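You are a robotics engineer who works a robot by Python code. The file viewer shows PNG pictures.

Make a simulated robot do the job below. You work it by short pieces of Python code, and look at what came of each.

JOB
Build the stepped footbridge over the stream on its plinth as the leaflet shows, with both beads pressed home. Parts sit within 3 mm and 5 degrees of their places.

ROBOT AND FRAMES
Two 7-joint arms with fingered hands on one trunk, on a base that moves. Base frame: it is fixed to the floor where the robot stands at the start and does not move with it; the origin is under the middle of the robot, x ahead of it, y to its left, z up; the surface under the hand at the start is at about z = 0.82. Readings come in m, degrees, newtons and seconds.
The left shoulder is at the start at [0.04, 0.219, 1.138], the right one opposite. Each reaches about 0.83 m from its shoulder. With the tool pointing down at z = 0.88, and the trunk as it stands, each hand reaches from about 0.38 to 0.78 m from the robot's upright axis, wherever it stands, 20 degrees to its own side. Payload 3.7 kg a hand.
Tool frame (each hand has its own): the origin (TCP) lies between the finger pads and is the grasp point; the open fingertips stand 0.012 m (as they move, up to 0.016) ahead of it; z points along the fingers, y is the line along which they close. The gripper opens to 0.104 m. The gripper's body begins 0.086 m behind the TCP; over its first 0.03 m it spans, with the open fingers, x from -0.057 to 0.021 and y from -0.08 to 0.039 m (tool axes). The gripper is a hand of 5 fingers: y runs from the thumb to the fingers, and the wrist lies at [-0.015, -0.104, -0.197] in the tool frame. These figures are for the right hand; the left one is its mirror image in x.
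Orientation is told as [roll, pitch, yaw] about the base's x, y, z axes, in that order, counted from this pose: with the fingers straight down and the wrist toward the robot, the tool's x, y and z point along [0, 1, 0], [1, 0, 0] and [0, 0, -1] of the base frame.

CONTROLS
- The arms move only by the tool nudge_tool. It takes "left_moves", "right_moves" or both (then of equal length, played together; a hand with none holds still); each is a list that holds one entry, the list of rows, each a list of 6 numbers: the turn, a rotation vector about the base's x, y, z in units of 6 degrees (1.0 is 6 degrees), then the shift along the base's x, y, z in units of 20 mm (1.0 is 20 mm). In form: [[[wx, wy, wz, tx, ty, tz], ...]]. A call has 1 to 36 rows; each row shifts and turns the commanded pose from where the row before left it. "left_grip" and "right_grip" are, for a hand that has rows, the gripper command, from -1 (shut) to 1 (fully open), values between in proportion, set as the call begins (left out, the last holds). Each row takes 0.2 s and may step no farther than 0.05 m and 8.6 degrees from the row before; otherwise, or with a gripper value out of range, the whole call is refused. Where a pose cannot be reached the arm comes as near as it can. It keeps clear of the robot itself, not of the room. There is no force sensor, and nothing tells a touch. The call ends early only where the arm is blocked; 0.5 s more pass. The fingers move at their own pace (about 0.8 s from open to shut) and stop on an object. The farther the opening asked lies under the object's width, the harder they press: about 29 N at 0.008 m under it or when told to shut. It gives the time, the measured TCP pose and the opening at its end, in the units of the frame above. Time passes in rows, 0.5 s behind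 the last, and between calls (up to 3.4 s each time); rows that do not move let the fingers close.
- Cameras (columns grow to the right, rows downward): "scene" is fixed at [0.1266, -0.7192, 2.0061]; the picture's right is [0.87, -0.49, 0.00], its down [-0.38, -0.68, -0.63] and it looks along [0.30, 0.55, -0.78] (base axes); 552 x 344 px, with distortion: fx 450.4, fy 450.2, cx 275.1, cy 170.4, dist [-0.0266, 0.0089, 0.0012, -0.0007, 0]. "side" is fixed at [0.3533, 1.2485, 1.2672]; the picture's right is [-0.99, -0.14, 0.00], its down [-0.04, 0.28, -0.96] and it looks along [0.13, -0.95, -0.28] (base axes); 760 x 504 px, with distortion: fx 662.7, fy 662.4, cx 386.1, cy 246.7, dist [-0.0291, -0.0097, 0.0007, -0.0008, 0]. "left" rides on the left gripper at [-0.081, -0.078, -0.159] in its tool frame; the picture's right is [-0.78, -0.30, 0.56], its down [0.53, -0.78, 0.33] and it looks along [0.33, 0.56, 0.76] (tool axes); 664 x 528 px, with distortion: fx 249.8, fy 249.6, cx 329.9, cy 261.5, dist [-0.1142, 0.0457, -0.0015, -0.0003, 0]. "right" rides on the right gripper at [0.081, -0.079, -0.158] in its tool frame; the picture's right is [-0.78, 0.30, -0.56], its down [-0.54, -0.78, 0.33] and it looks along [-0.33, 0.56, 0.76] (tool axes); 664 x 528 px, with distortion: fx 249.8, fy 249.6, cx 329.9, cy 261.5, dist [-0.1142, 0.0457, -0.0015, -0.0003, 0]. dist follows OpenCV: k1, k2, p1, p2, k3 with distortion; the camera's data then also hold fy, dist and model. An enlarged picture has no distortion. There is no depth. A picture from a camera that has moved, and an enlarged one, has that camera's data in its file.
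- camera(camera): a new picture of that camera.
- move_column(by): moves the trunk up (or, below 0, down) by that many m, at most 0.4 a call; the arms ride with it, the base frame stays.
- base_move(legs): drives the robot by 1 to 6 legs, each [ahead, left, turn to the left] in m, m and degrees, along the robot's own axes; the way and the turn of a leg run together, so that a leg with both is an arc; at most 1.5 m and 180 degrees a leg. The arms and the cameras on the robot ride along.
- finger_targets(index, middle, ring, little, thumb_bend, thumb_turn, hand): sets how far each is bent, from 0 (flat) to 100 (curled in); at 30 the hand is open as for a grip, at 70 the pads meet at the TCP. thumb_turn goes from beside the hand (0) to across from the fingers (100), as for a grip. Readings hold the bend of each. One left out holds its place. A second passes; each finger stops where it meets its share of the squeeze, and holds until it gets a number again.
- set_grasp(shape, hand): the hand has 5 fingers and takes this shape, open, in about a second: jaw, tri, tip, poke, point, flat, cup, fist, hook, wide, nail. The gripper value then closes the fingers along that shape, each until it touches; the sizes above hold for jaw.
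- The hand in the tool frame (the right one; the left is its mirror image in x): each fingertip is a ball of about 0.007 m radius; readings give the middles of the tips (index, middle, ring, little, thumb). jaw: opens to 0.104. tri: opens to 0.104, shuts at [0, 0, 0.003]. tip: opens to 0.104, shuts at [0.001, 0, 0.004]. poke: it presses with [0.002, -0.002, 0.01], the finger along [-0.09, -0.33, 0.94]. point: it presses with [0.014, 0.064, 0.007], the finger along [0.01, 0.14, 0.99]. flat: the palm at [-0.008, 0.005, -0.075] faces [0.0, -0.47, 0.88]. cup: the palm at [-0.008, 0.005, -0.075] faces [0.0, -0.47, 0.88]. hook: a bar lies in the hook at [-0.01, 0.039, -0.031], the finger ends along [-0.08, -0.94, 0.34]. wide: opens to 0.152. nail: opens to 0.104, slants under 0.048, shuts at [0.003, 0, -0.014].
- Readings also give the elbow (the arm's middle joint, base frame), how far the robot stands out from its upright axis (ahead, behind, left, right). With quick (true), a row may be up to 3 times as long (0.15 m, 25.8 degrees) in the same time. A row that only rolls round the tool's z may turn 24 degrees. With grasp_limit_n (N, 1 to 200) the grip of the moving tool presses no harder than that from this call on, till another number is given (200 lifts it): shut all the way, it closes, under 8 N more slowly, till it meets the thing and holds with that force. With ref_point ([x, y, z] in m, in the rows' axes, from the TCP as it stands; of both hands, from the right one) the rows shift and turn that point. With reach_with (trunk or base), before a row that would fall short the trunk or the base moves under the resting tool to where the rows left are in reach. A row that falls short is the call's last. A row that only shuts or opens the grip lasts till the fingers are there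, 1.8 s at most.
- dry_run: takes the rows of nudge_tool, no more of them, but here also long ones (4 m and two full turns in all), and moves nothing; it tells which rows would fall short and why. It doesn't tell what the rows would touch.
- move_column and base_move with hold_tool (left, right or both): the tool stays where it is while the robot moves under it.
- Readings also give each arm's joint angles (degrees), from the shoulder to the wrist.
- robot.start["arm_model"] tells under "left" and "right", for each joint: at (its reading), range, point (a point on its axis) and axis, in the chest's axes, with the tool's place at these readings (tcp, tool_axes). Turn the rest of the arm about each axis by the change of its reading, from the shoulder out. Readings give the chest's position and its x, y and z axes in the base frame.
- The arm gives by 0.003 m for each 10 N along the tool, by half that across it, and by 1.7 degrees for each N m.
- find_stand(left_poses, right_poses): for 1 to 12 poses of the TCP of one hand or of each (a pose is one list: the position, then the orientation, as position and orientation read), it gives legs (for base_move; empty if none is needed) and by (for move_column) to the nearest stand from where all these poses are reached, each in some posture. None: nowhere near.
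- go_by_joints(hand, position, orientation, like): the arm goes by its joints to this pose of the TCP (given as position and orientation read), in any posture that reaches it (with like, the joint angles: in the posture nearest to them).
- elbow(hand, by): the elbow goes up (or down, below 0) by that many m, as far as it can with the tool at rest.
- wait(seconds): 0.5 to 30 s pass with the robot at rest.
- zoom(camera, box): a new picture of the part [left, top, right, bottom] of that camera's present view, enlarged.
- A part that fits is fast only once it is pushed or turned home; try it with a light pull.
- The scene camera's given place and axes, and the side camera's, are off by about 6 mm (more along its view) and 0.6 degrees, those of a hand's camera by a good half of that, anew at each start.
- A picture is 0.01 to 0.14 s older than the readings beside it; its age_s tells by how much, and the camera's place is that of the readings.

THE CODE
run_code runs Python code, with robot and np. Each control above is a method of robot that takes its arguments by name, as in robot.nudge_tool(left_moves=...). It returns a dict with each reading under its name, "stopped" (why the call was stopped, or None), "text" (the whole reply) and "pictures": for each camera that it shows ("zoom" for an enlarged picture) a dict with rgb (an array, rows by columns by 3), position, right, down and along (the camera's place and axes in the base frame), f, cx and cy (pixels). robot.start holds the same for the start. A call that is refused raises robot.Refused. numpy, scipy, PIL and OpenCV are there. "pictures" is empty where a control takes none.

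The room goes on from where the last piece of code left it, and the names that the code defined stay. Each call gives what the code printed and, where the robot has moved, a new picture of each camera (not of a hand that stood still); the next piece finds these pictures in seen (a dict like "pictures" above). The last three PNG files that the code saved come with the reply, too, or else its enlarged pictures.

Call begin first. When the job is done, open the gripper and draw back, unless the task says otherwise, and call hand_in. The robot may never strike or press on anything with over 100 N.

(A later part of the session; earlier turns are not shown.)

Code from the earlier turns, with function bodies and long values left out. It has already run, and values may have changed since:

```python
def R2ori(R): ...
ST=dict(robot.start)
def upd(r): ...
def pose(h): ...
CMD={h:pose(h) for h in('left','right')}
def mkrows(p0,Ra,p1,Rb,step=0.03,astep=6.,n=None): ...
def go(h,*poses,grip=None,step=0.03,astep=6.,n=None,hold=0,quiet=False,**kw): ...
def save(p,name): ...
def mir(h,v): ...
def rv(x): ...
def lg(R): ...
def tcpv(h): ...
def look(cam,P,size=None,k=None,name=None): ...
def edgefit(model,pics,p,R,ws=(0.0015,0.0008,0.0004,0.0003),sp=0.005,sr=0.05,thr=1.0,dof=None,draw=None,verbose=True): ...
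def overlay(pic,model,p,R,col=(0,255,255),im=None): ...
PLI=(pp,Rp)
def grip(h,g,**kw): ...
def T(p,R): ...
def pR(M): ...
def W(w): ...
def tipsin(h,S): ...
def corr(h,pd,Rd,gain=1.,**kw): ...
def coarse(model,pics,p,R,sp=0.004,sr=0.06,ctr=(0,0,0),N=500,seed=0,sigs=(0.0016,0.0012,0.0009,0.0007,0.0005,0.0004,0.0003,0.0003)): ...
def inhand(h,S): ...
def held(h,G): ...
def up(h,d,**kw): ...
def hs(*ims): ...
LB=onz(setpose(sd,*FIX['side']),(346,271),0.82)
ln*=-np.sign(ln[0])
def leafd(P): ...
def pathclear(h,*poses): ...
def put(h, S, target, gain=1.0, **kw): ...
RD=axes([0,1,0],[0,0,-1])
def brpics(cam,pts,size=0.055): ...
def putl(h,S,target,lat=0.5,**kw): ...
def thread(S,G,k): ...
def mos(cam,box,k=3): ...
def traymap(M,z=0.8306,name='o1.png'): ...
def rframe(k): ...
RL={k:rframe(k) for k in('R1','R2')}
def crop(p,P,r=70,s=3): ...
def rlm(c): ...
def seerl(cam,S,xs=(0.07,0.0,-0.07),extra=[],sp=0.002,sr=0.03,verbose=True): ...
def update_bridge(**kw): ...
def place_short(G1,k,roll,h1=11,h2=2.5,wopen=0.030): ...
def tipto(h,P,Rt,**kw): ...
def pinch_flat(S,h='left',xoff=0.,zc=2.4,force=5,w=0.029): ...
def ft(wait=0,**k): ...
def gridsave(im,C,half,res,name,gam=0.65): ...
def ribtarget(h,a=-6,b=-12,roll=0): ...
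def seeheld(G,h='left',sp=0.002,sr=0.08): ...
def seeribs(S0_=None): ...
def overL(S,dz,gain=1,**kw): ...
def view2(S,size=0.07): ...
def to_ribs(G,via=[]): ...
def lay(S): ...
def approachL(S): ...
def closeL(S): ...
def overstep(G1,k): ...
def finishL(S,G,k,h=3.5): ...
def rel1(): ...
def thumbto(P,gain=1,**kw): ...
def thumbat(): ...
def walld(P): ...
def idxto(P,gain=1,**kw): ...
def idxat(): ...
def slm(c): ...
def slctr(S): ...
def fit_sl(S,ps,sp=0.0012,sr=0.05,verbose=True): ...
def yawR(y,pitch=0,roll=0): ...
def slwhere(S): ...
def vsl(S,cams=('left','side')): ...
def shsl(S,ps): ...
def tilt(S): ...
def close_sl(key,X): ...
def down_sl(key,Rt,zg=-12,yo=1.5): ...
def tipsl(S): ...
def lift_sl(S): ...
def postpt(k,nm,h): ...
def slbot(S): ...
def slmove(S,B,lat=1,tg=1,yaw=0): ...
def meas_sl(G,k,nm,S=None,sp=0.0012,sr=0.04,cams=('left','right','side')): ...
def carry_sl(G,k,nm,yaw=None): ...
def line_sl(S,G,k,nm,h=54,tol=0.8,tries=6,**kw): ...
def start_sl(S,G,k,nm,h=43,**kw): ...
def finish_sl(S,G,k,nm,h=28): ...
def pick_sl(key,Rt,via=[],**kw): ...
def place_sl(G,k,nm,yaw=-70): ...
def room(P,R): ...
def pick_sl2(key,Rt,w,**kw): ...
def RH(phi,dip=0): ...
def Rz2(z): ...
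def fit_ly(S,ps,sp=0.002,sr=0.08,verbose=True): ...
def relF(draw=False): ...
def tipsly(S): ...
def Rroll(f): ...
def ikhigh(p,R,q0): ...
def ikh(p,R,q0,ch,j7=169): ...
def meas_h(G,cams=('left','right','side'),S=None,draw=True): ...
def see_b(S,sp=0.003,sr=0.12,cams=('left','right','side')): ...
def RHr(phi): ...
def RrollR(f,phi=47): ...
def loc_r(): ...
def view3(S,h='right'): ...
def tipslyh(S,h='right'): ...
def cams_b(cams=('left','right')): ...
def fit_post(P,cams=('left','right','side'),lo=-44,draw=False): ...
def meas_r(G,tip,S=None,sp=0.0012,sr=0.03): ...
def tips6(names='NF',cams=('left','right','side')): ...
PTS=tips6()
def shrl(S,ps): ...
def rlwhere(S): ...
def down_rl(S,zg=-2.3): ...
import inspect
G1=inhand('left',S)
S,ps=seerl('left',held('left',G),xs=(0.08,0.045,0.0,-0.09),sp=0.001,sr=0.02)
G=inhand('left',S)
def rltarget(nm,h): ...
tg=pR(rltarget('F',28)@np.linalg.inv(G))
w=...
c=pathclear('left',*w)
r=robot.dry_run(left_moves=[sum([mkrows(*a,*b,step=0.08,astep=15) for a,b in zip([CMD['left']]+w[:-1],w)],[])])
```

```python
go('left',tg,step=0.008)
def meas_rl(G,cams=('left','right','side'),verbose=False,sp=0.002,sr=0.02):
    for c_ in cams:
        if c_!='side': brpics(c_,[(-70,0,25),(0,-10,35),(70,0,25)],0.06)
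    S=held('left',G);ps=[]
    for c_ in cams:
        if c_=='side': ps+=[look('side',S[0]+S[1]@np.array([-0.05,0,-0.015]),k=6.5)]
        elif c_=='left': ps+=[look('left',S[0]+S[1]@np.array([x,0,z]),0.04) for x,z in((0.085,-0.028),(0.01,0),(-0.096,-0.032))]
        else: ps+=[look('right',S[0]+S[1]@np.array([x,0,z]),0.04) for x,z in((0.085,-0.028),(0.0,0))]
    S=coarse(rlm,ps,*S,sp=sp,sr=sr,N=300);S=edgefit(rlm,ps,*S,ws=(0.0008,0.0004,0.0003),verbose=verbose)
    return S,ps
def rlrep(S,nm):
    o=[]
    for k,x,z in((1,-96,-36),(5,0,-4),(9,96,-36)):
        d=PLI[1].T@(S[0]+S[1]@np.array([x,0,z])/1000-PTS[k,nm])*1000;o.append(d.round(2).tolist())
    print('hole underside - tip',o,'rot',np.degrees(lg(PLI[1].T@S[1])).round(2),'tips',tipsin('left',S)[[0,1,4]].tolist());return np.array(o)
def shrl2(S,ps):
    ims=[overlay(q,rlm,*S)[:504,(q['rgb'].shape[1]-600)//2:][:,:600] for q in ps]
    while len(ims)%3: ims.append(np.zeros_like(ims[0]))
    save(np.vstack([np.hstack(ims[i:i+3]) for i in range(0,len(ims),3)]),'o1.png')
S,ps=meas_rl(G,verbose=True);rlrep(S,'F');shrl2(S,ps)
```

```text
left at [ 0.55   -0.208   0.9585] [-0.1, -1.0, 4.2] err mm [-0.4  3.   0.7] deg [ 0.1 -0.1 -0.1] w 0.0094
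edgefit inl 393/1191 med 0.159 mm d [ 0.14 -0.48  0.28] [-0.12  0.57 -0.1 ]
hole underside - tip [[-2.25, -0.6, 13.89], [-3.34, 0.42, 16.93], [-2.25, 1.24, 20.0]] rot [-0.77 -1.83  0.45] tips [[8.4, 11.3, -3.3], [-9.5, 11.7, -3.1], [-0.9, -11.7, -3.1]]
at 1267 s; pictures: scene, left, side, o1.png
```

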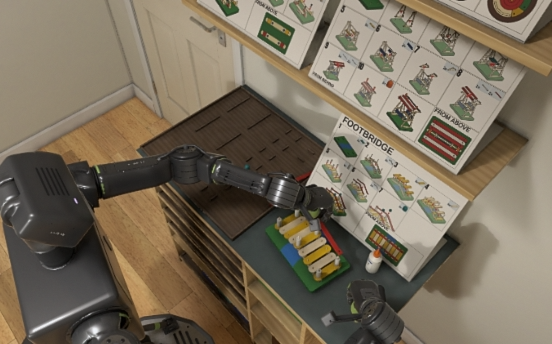

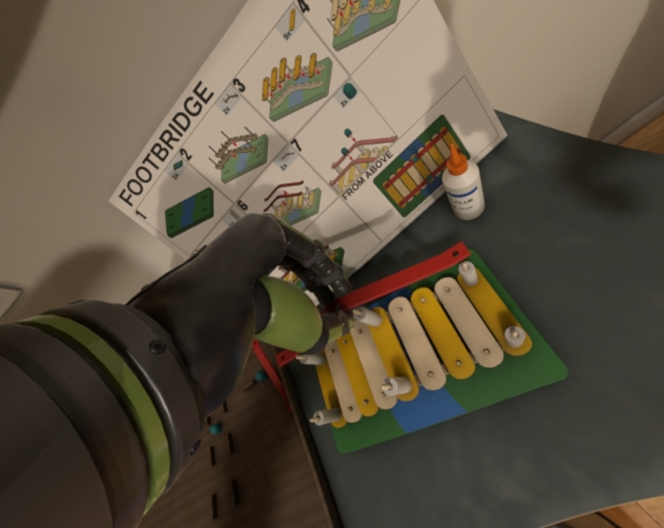

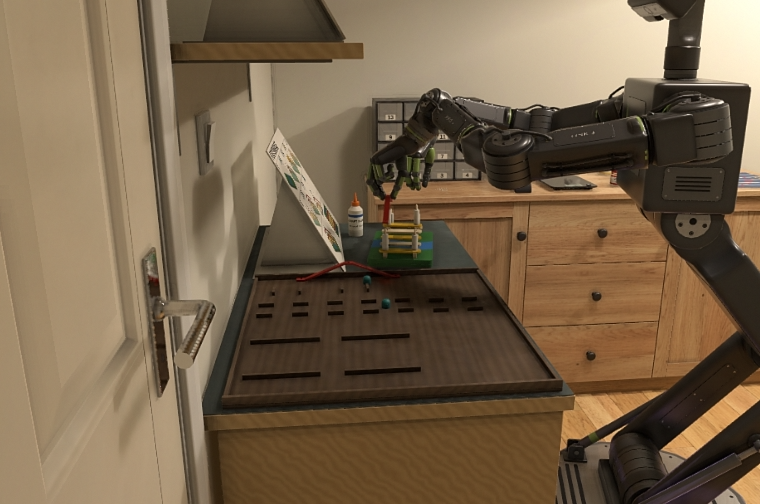

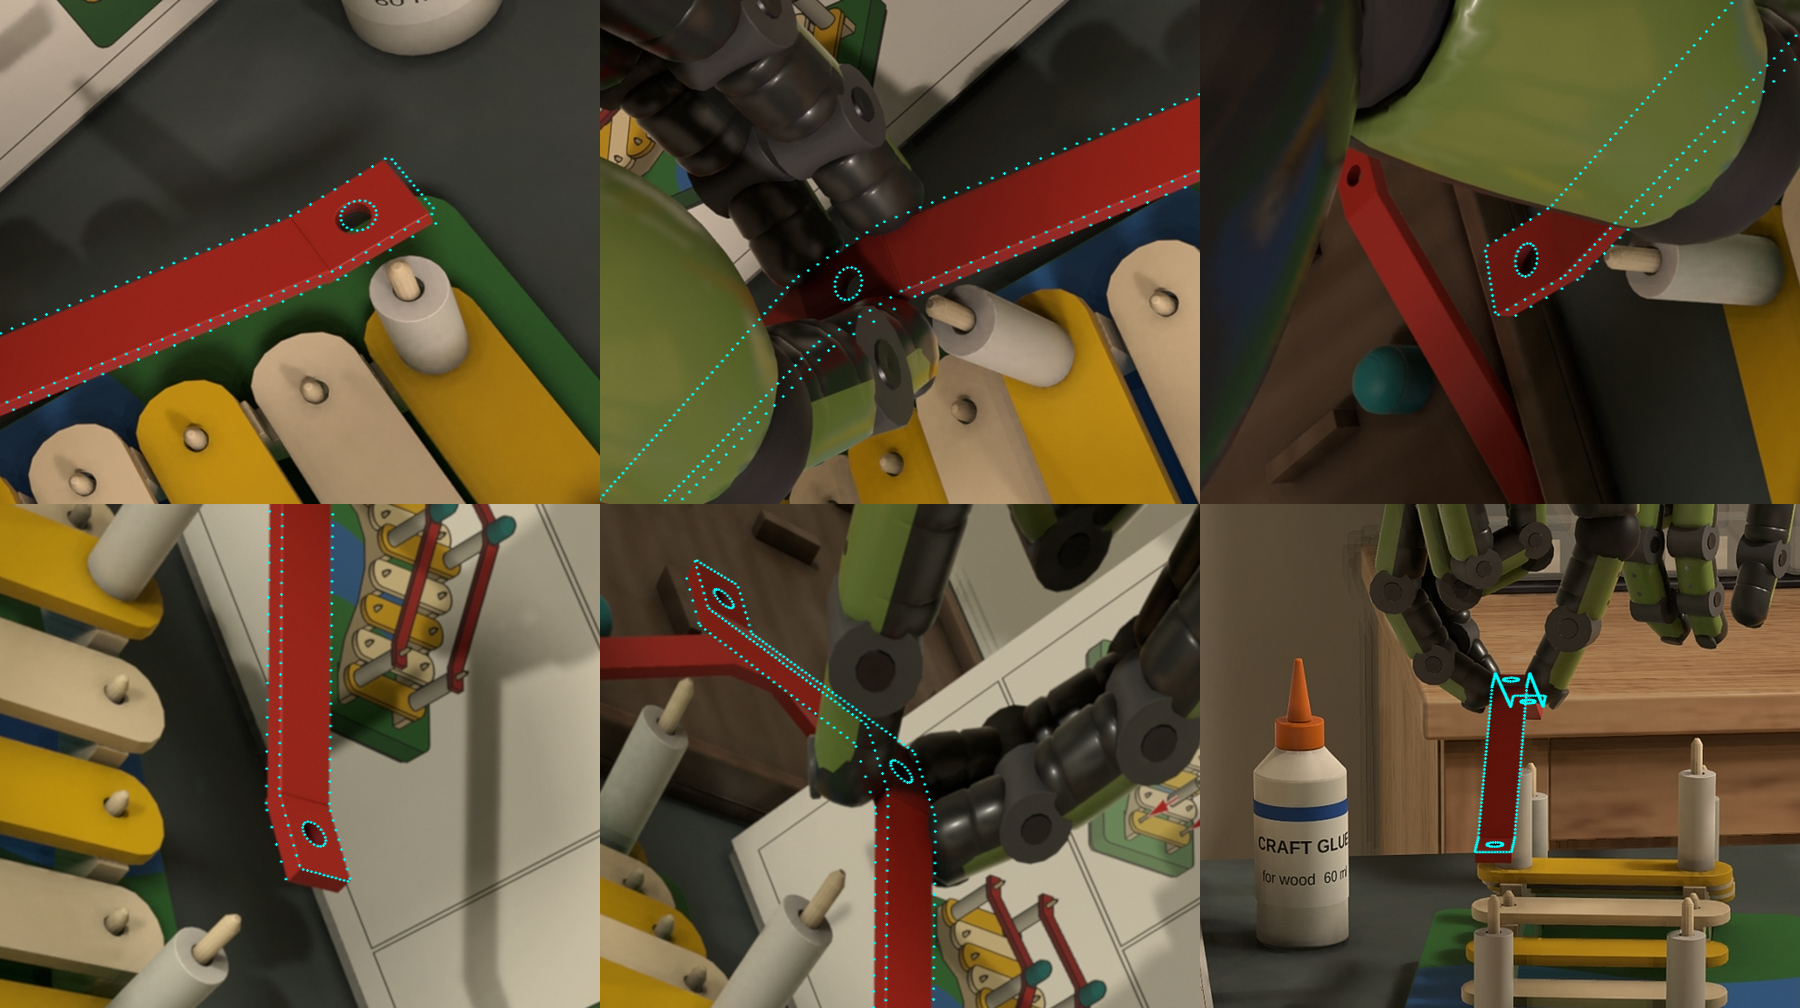

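```python
for a in (-1.5,0,1.0,2.0):
    S2=(S[0],S[1]@rv(np.radians([0,a,0])))
    S2=edgefit(rlm,ps,*S2,ws=(0.002,0.0012,0.0008,0.0004,0.0003));rlrep(S2,'F')
shrl2(S2,ps)
```

```text
edgefit inl 281/1192 med 0.173 mm d [ 0.12 -0.24 -0.28] [ 0.95  0.36 -0.16]
hole underside - tip [[-1.63, -0.47, 12.74], [-3.05, 0.51, 16.65], [-1.7, 0.96, 20.62]] rot [-1.05 -2.36  0.32] tips [[8.1, 11.3, -3.1], [-9.8, 11.6, -2.6], [-1.1, -11.8, -2.9]]
edgefit inl 383/1191 med 0.158 mm d [-0.01 -0.01 -0.01] [ 0.01 -0.03  0.01]
hole underside - tip [[-2.25, -0.61, 13.9], [-3.33, 0.42, 16.92], [-2.25, 1.26, 19.97]] rot [-0.74 -1.82  0.46] tips [[8.4, 11.3, -3.3], [-9.5, 11.7, -3.1], [-0.9, -11.7, -3.1]]
edgefit inl 386/1191 med 0.157 mm d [-0.02 -0.01  0.  ] [-0.99 -0.12  0.02]
hole underside - tip [[-2.24, -0.61, 13.9], [-3.33, 0.4, 16.93], [-2.25, 1.25, 19.99]] rot [-0.73 -1.82  0.45] tips [[8.4, 11.3, -3.3], [-9.5, 11.7, -3.1], [-0.9, -11.7, -3.1]]
edgefit inl 285/1188 med 0.192 mm d [-0.21  0.29 -0.14] [-1.21 -0.76  0.37]
hole underside - tip [[-3.04, -0.94, 14.97], [-3.69, 0.28, 16.79], [-3.0, 2.03, 18.61]] rot [-0.1  -1.09  0.8 ] tips [[8.8, 11.4, -3.2], [-9.1, 11.9, -3.2], [-0.6, -11.6, -2.9]]
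at 1267 s; pictures: o1.png
```

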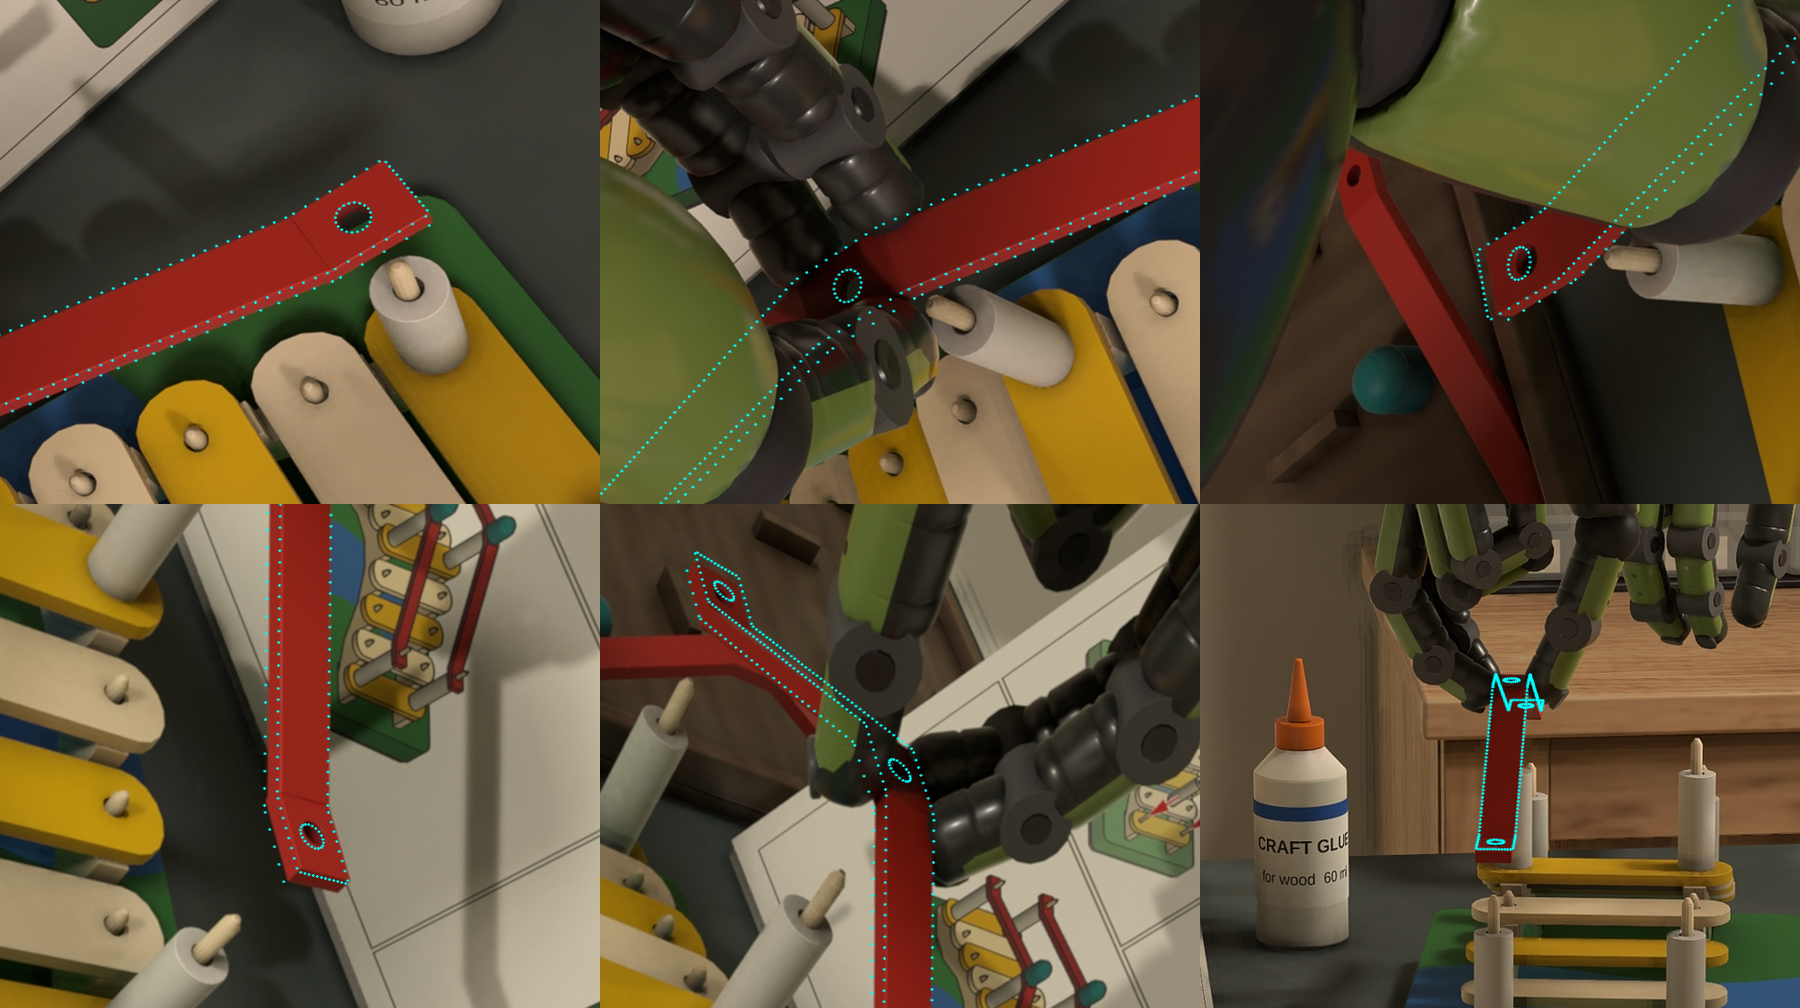

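```python
G=inhand('left',S)
put('left',S,rltarget('F',19.5),step=0.004,astep=1)
S,ps=meas_rl(G,verbose=True,sp=0.001,sr=0.01);G=inhand('left',S);rlrep(S,'F');shrl2(S,ps)
```

```text
left at [ 0.5501 -0.2119  0.9474] [1.9, -1.7, 3.8] err mm [ 0.2  2.6 -0.5] deg [ 0.3 -0.1  0.1] w 0.0094
edgefit inl 421/1191 med 0.139 mm d [-0.06 -0.59  0.43] [-0.13  0.2  -0.08]
hole underside - tip [[0.42, -0.34, 5.02], [0.52, -0.5, 4.69], [0.52, -0.19, 4.36]] rot [-0.15  0.2  -0.04] tips [[8.3, 11.3, -3.4], [-9.6, 11.7, -3.1], [-1.0, -11.7, -3.1]]
at 1268 s; pictures: scene, left, side, o1.png
```

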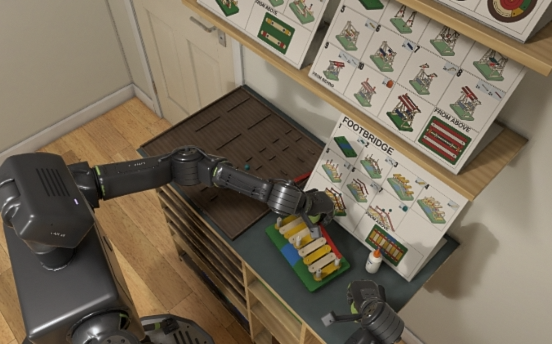

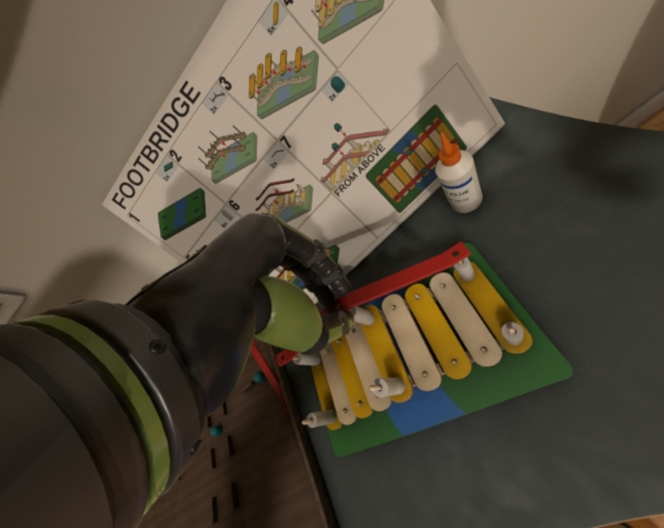

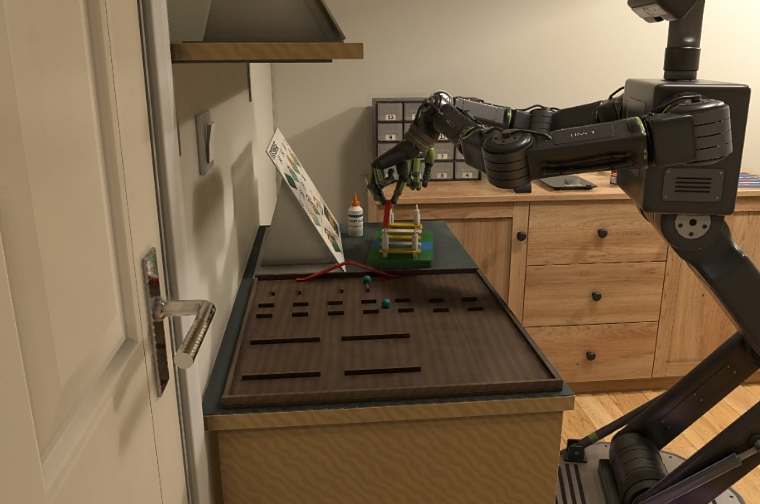

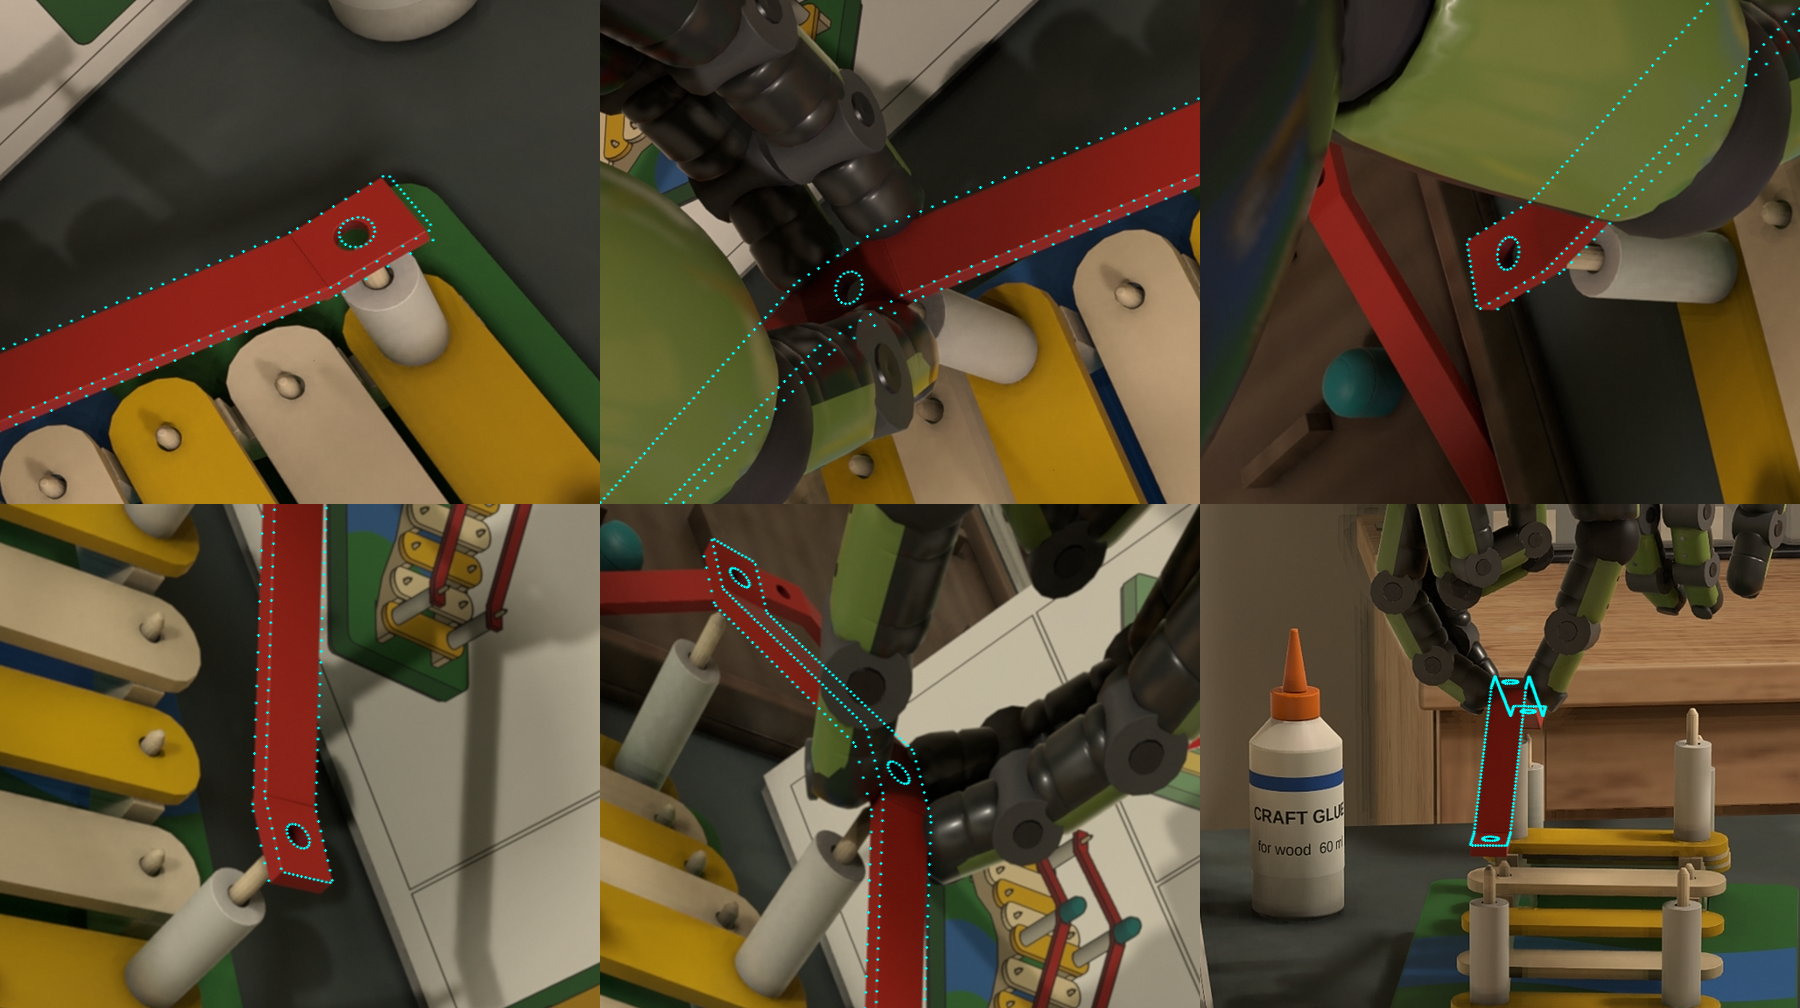

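```python
def step_rl(nm,h,lat=0.55):
    global S,G,ps
    t=rltarget(nm,h);dR=lg(t[:3,:3]@S[1].T);t[:3,:3]=rv(0.5*dR)@S[1]
    putl('left',S,t,lat=lat,step=0.0015,astep=0.5,quiet=True)
    S,ps=meas_rl(G,sp=0.0007,sr=0.008);G=inhand('left',S);return rlrep(S,nm)
o=step_rl('F',14.3)
if np.abs(o[:,:2]).max()<1.3:
    o=step_rl('F',11.0)
shrl2(S,ps)
```

```text
hole underside - tip [[0.05, 0.66, 4.17], [0.14, 0.51, 3.85], [0.15, 0.84, 3.54]] rot [-0.13  0.19 -0.04] tips [[8.3, 11.3, -3.5], [-9.6, 11.7, -3.2], [-0.9, -11.7, -3.2]]
hole underside - tip [[0.44, 1.31, -0.86], [0.66, 0.35, -1.6], [0.52, 0.19, -2.34]] rot [ 0.14  0.44 -0.42] tips [[8.4, 11.3, -3.4], [-9.5, 11.7, -3.2], [-0.9, -11.7, -3.2]]
at 1270 s; pictures: scene, left, side, o1.png
```

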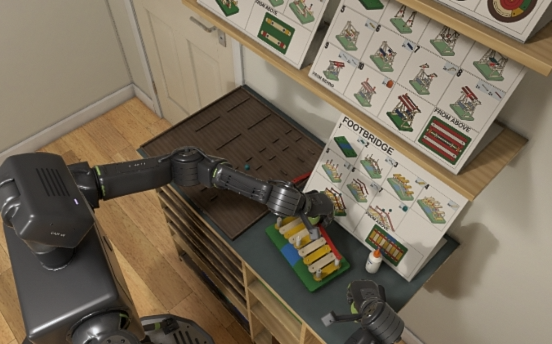

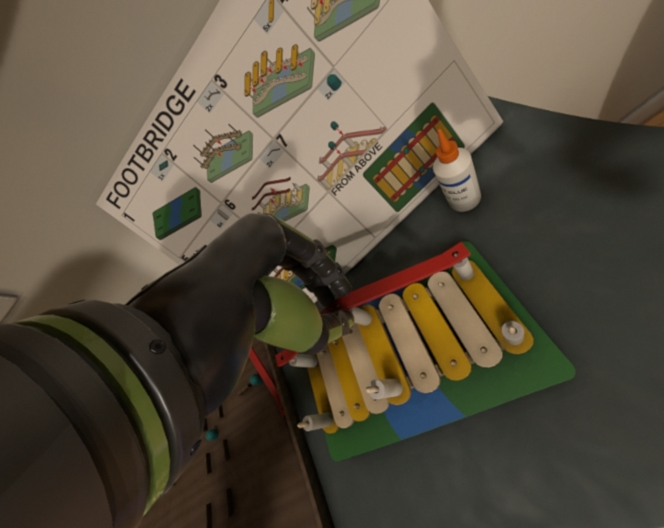

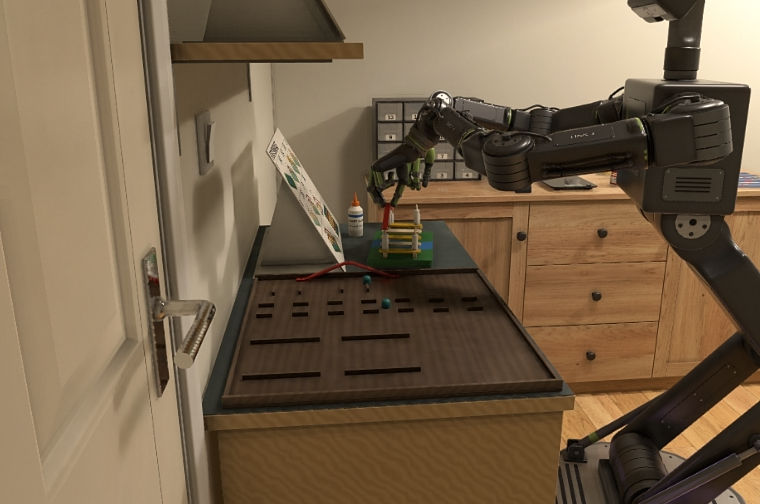

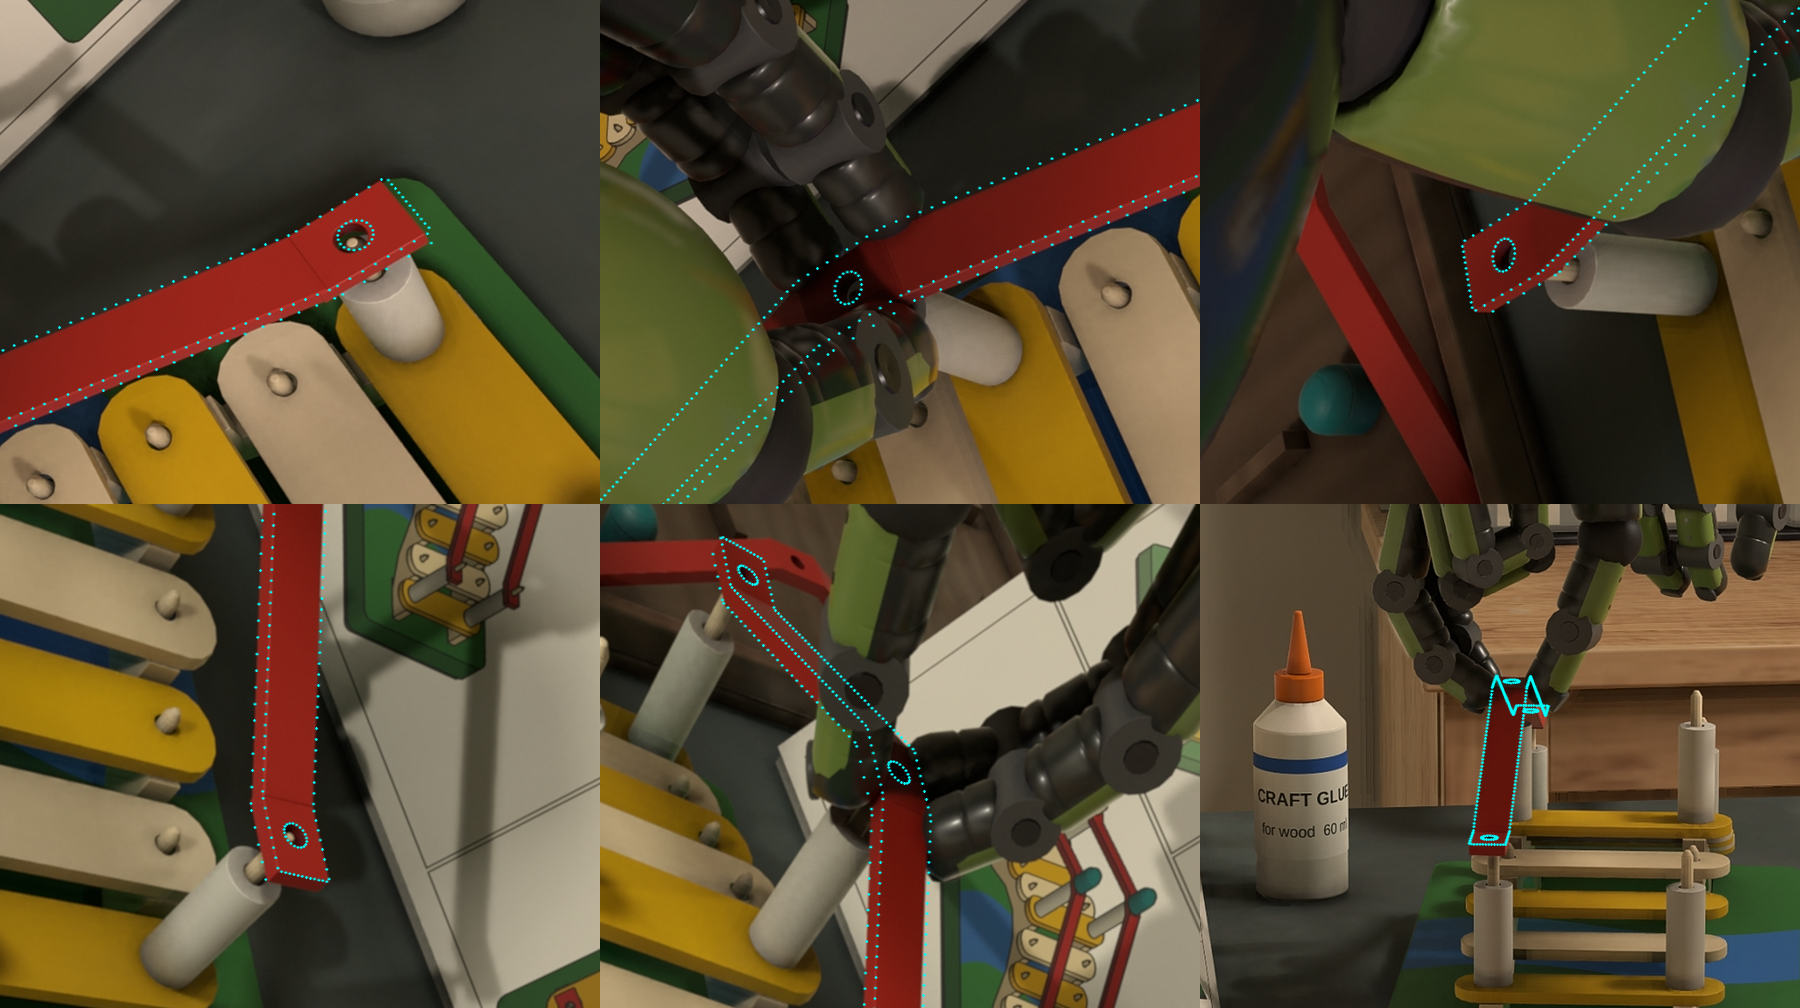

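```python
o=step_rl('F',8.0,lat=0.8)
if np.abs(o[:,:2]).max()<1.3 and np.ptp(o[:,2])<2.5:
    o=step_rl('F',4.5)
shrl2(S,ps)
```

```text
hole underside - tip [[-0.16, -0.05, -5.12], [-0.38, -0.13, -4.52], [-0.07, 0.33, -3.93]] rot [-0.1  -0.35  0.02] tips [[8.3, 11.3, -3.3], [-9.5, 11.7, -3.1], [-0.9, -11.7, -3.1]]
hole underside - tip [[0.17, -0.09, -9.55], [-0.1, -0.11, -8.83], [0.26, 0.22, -8.1]] rot [-0.27 -0.43  0.  ] tips [[8.5, 11.1, -3.0], [-9.4, 11.5, -2.7], [-0.8, -11.9, -2.8]]
at 1272 s; pictures: scene, left, side, o1.png
```

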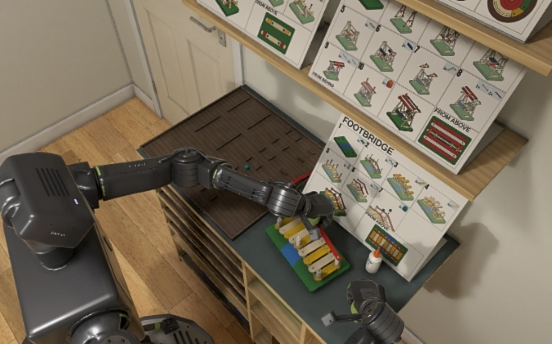

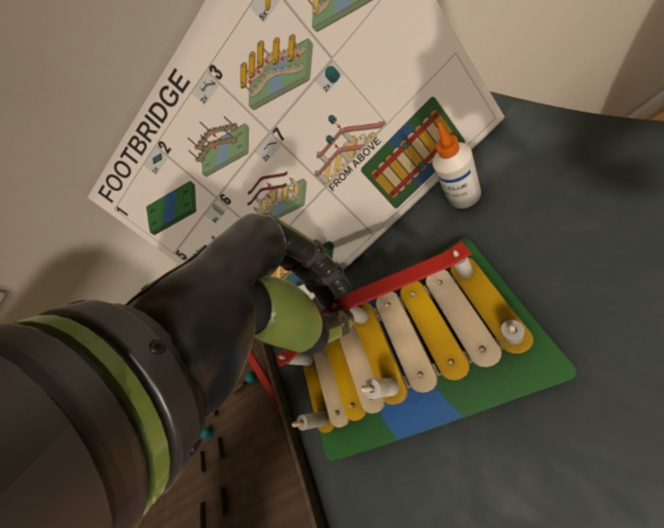

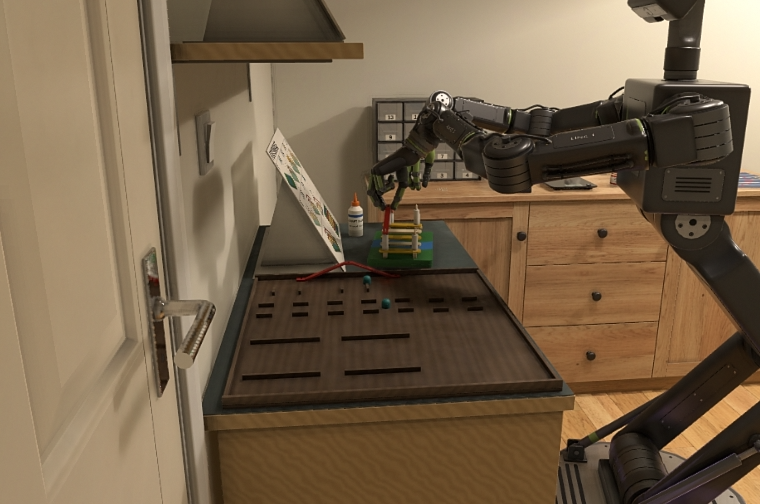

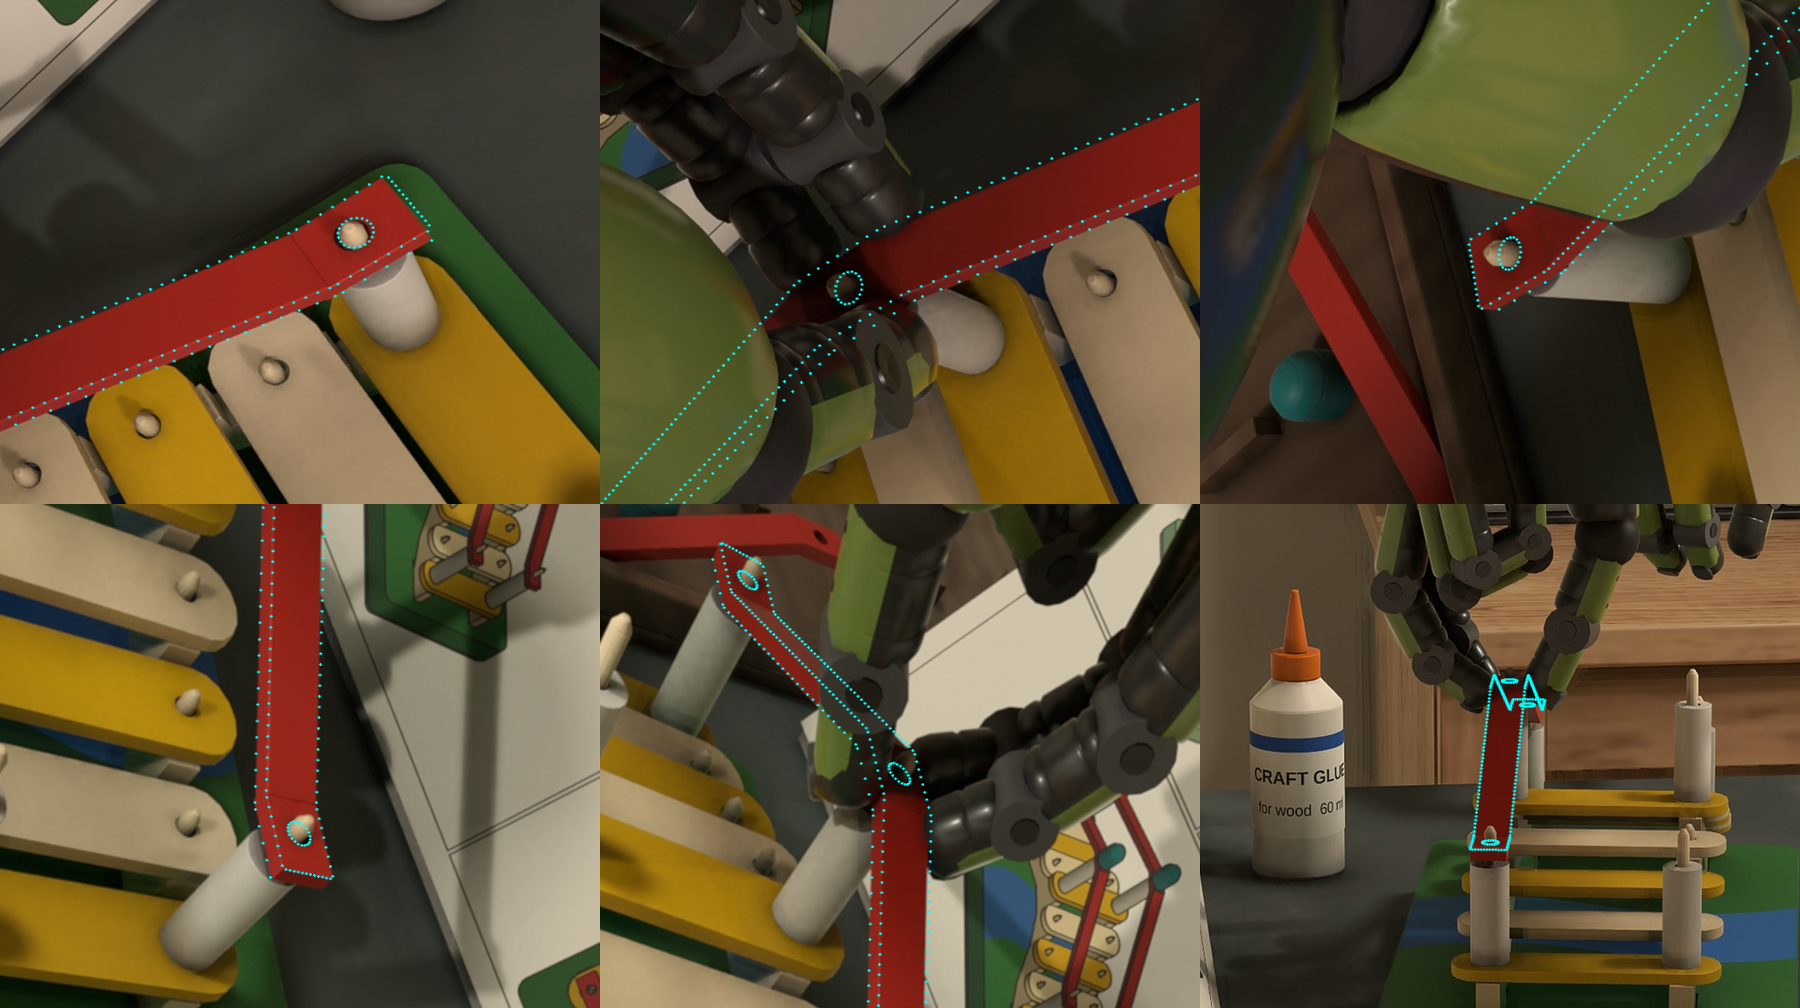

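```python
grip('left',W(0.016));grip('left',W(0.025));upd(robot.wait(seconds=0.6))
print(tipsin('left',S)[[0,1,4]].tolist())
up('left',0.03,step=0.006)
def check_rl(nm,cams=('left','right','side')):
    G_=inhand('left',pR(rltarget(nm,0)))
    for c_ in cams:
        if c_!='side': brpics(c_,[(-70,0,25),(0,-10,35),(70,0,25)],0.06)
    S=pR(rltarget(nm,0));ps=[]
    for c_ in cams:
        if c_=='side': ps+=[look('side',S[0]+S[1]@np.array([-0.05,0,-0.015]),k=6.5)]
        elif c_=='left': ps+=[look('left',S[0]+S[1]@np.array([x,0,z]),0.04) for x,z in((0.085,-0.028),(0.01,0),(-0.096,-0.032))]
        else: ps+=[look('right',S[0]+S[1]@np.array([x,0,z]),0.04) for x,z in((0.085,-0.028),(0.0,0))]
    S=coarse(rlm,ps,*S,sp=0.001,sr=0.01,N=300);S=edgefit(rlm,ps,*S,ws=(0.0008,0.0004,0.0003));rlrep(S,nm);shrl2(S,ps);return S
RLF=check_rl('F')
```

```text
[[9.7, 19.2, -3.0], [-8.6, 19.3, -2.3], [-0.2, -21.4, -2.1]]
left at [ 0.55   -0.2097  0.965 ] [1.4, -1.8, 3.7] err mm [0.9 4.  1.7] deg [ 0.  -0.1 -0.1] w 0.0253
edgefit inl 429/1200 med 0.133 mm d [ 0.03 -0.08  0.13] [0.04 0.21 0.14]
hole underside - tip [[-0.6, -0.61, -12.7], [-0.63, -0.18, -12.66], [-0.5, 0.12, -12.62]] rot [-0.68 -0.02  0.13] tips [[10.1, 20.8, 31.7], [-8.2, 21.1, 32.2], [-0.1, -19.7, 32.4]]
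at 1276 s; pictures: scene, left, side, o1.png
```

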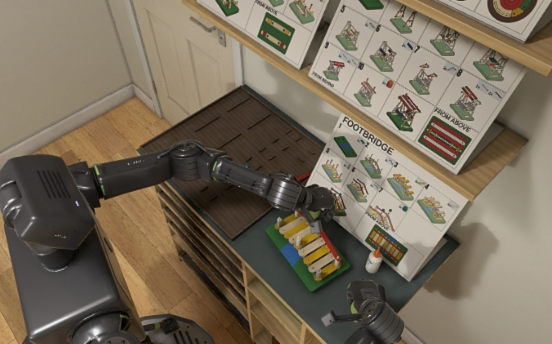

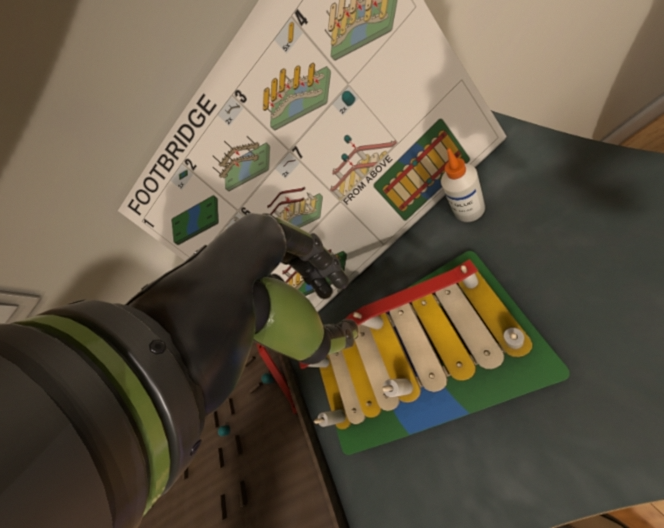

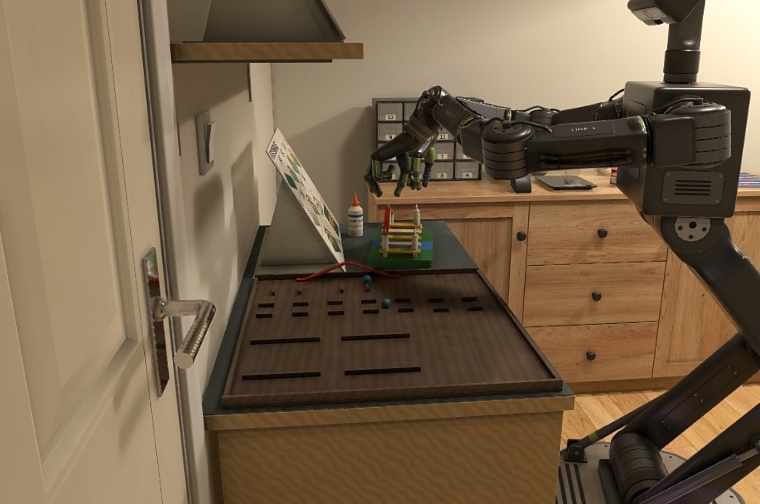

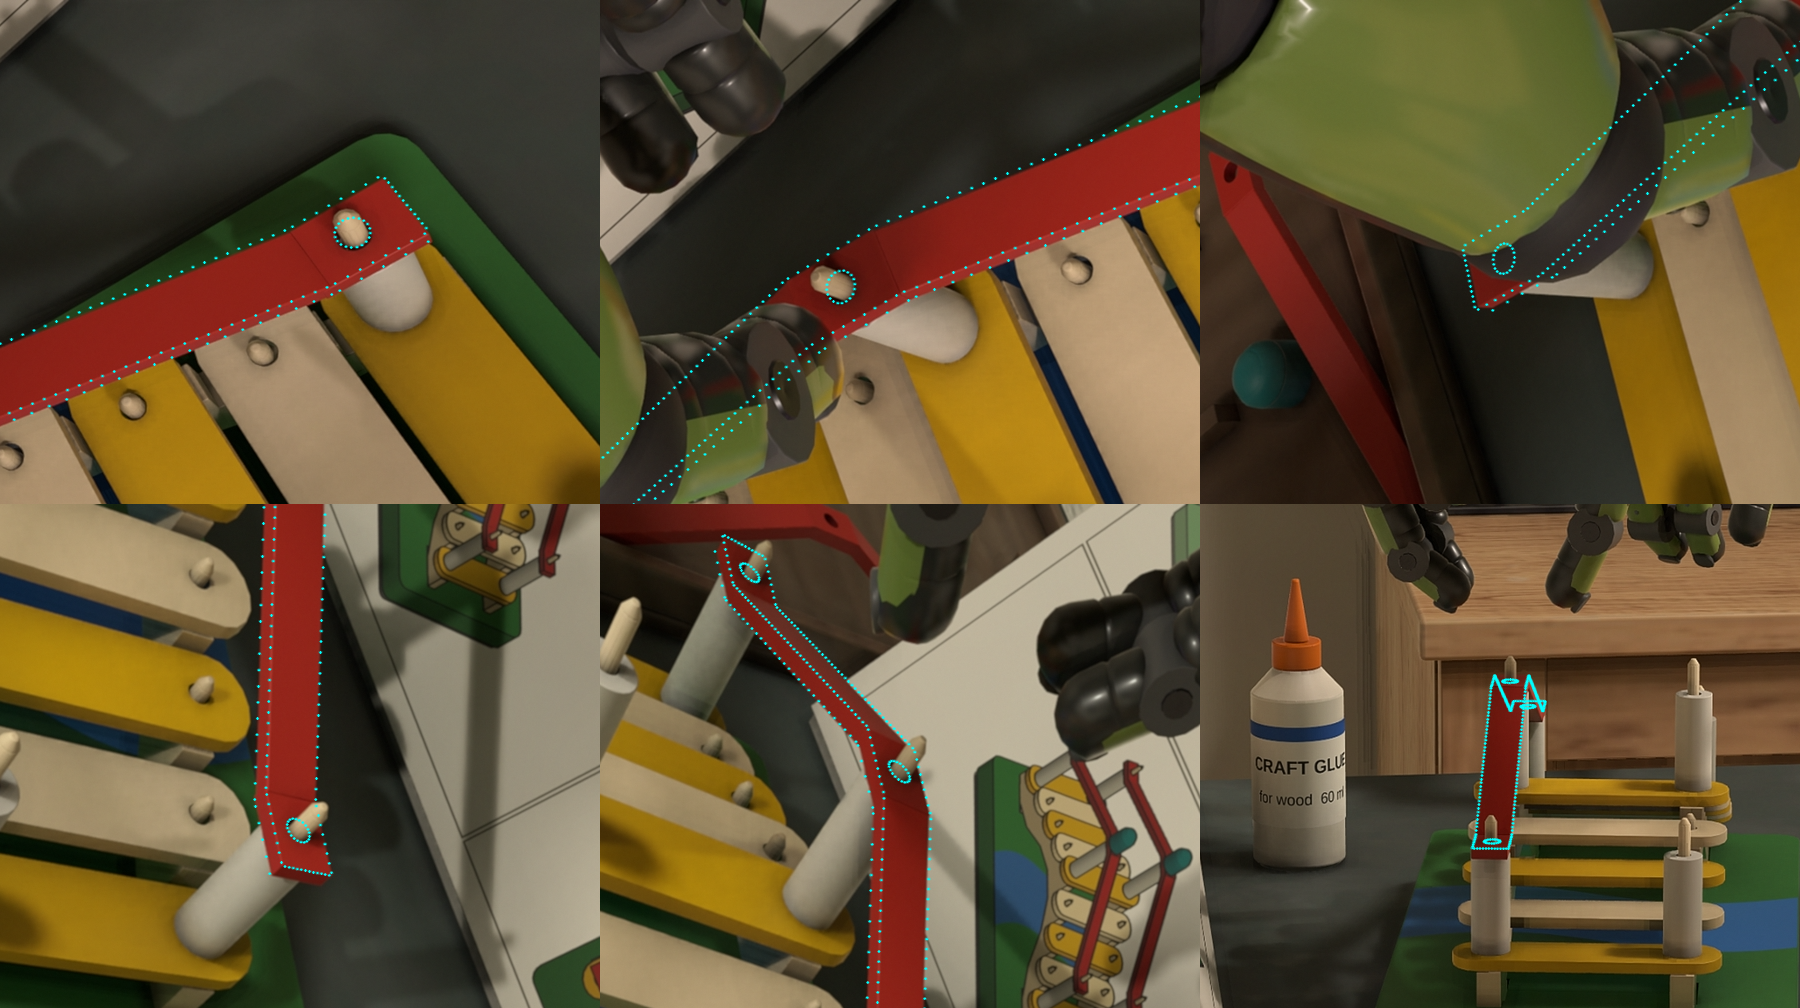

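```python
S2=RL['R2'];print(S2,LB,ln)
Rh=S2[1]@RD;print(R2ori(Rh))
for nm_,pt in (('idxPIP',[0.006,0.056,-0.035]),('idxMCP',[0.01,0.045,-0.08]),('little',[-0.058,0.04,-0.05]),('little2',[-0.05,0.06,-0.07]),('tip',[0,0.03,0.01])):
    P=S2[0]+Rh@mir('left',pt);print(nm_,P.round(3),round(leafd(P),3),round(walld(P),3))
CMD['left']=pose('left')
w=[(np.r_[0.53,-0.19,0.99],yawR(0)),(np.r_[0.52,0.02,0.98],yawR(-40)),(S2[0]+[-0.03,0.03,0.08],Rh),(S2[0]+[0,0,0.04],Rh)]
pathclear('left',*w,(S2[0],Rh))
r=robot.dry_run(left_moves=[sum([mkrows(*a,*b,step=0.08,astep=15) for a,b in zip([CMD['left']]+w,w+[(S2[0],Rh)])],[])]);print(r['text'])
save(hs(look('scene',S2[0],k=5)['rgb'][:344],look('right',S2[0],k=4)['rgb'][:344]),'o1.png')
```

```text
(array([ 0.6023, -0.0022,  0.8625]), array([[-0.9697,  0.2442,  0.    ],
       [-0.2442, -0.9697,  0.    ],
       [ 0.    ,  0.    ,  1.    ]])) [ 0.6215 -0.0711  0.82  ] [-0.8361 -0.206   0.5084]
[  0.       0.     -75.8673]
idxPIP [ 0.61  -0.058  0.897] 0.049 0.215
idxMCP [ 0.604 -0.048  0.942] 0.077 0.219
little [ 0.668 -0.027  0.912] 0.032 0.151
little2 [ 0.665 -0.048  0.932] 0.02 0.159
tip [ 0.61  -0.031  0.852] 0.045 0.209
left clear shelf 0.056 leaflet 0.023 lowest z 0.847
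left hand would fall short: row 9 (row 9: the arm is stretched; short by 0.028 m and 0.0 degrees; the last pose is in reach with the trunk moved by -0.05 m; with reach_with the robot looks for a place from which the rows are in reach)
left fingertips at the last pose, as now bent (base frame): [[0.598, -0.025, 0.858], [0.615, -0.021, 0.858], [0.624, 0.009, 0.918], [0.636, 0.013, 0.924], [0.597, 0.017, 0.859]]
Traceback (most recent call last):
  File "code20", line 19, in look
    base=setpose(S0[cam],*cp(cam));H,W=base['rgb'].shape[:2];u=proj(base,P)
                          ~~^^^^^
  File "code20", line 15, in cp
    return calpose(cam)
  File "code20", line 3, in calpose
    p,R=pose(cam);t,Rc=HE[cam]; return p+R@t,(R@Rc).T
        ~~~~^^^^^
  File "code7", line 9, in pose
    def pose(h): return np.array(ST[h+'_position'],float),ori2R(ST[h+'_orientation'])
                                 ~~^^^^^^^^^^^^^^^
KeyError: 'scene_position'
at 1276 s; pictures: scene, side
```

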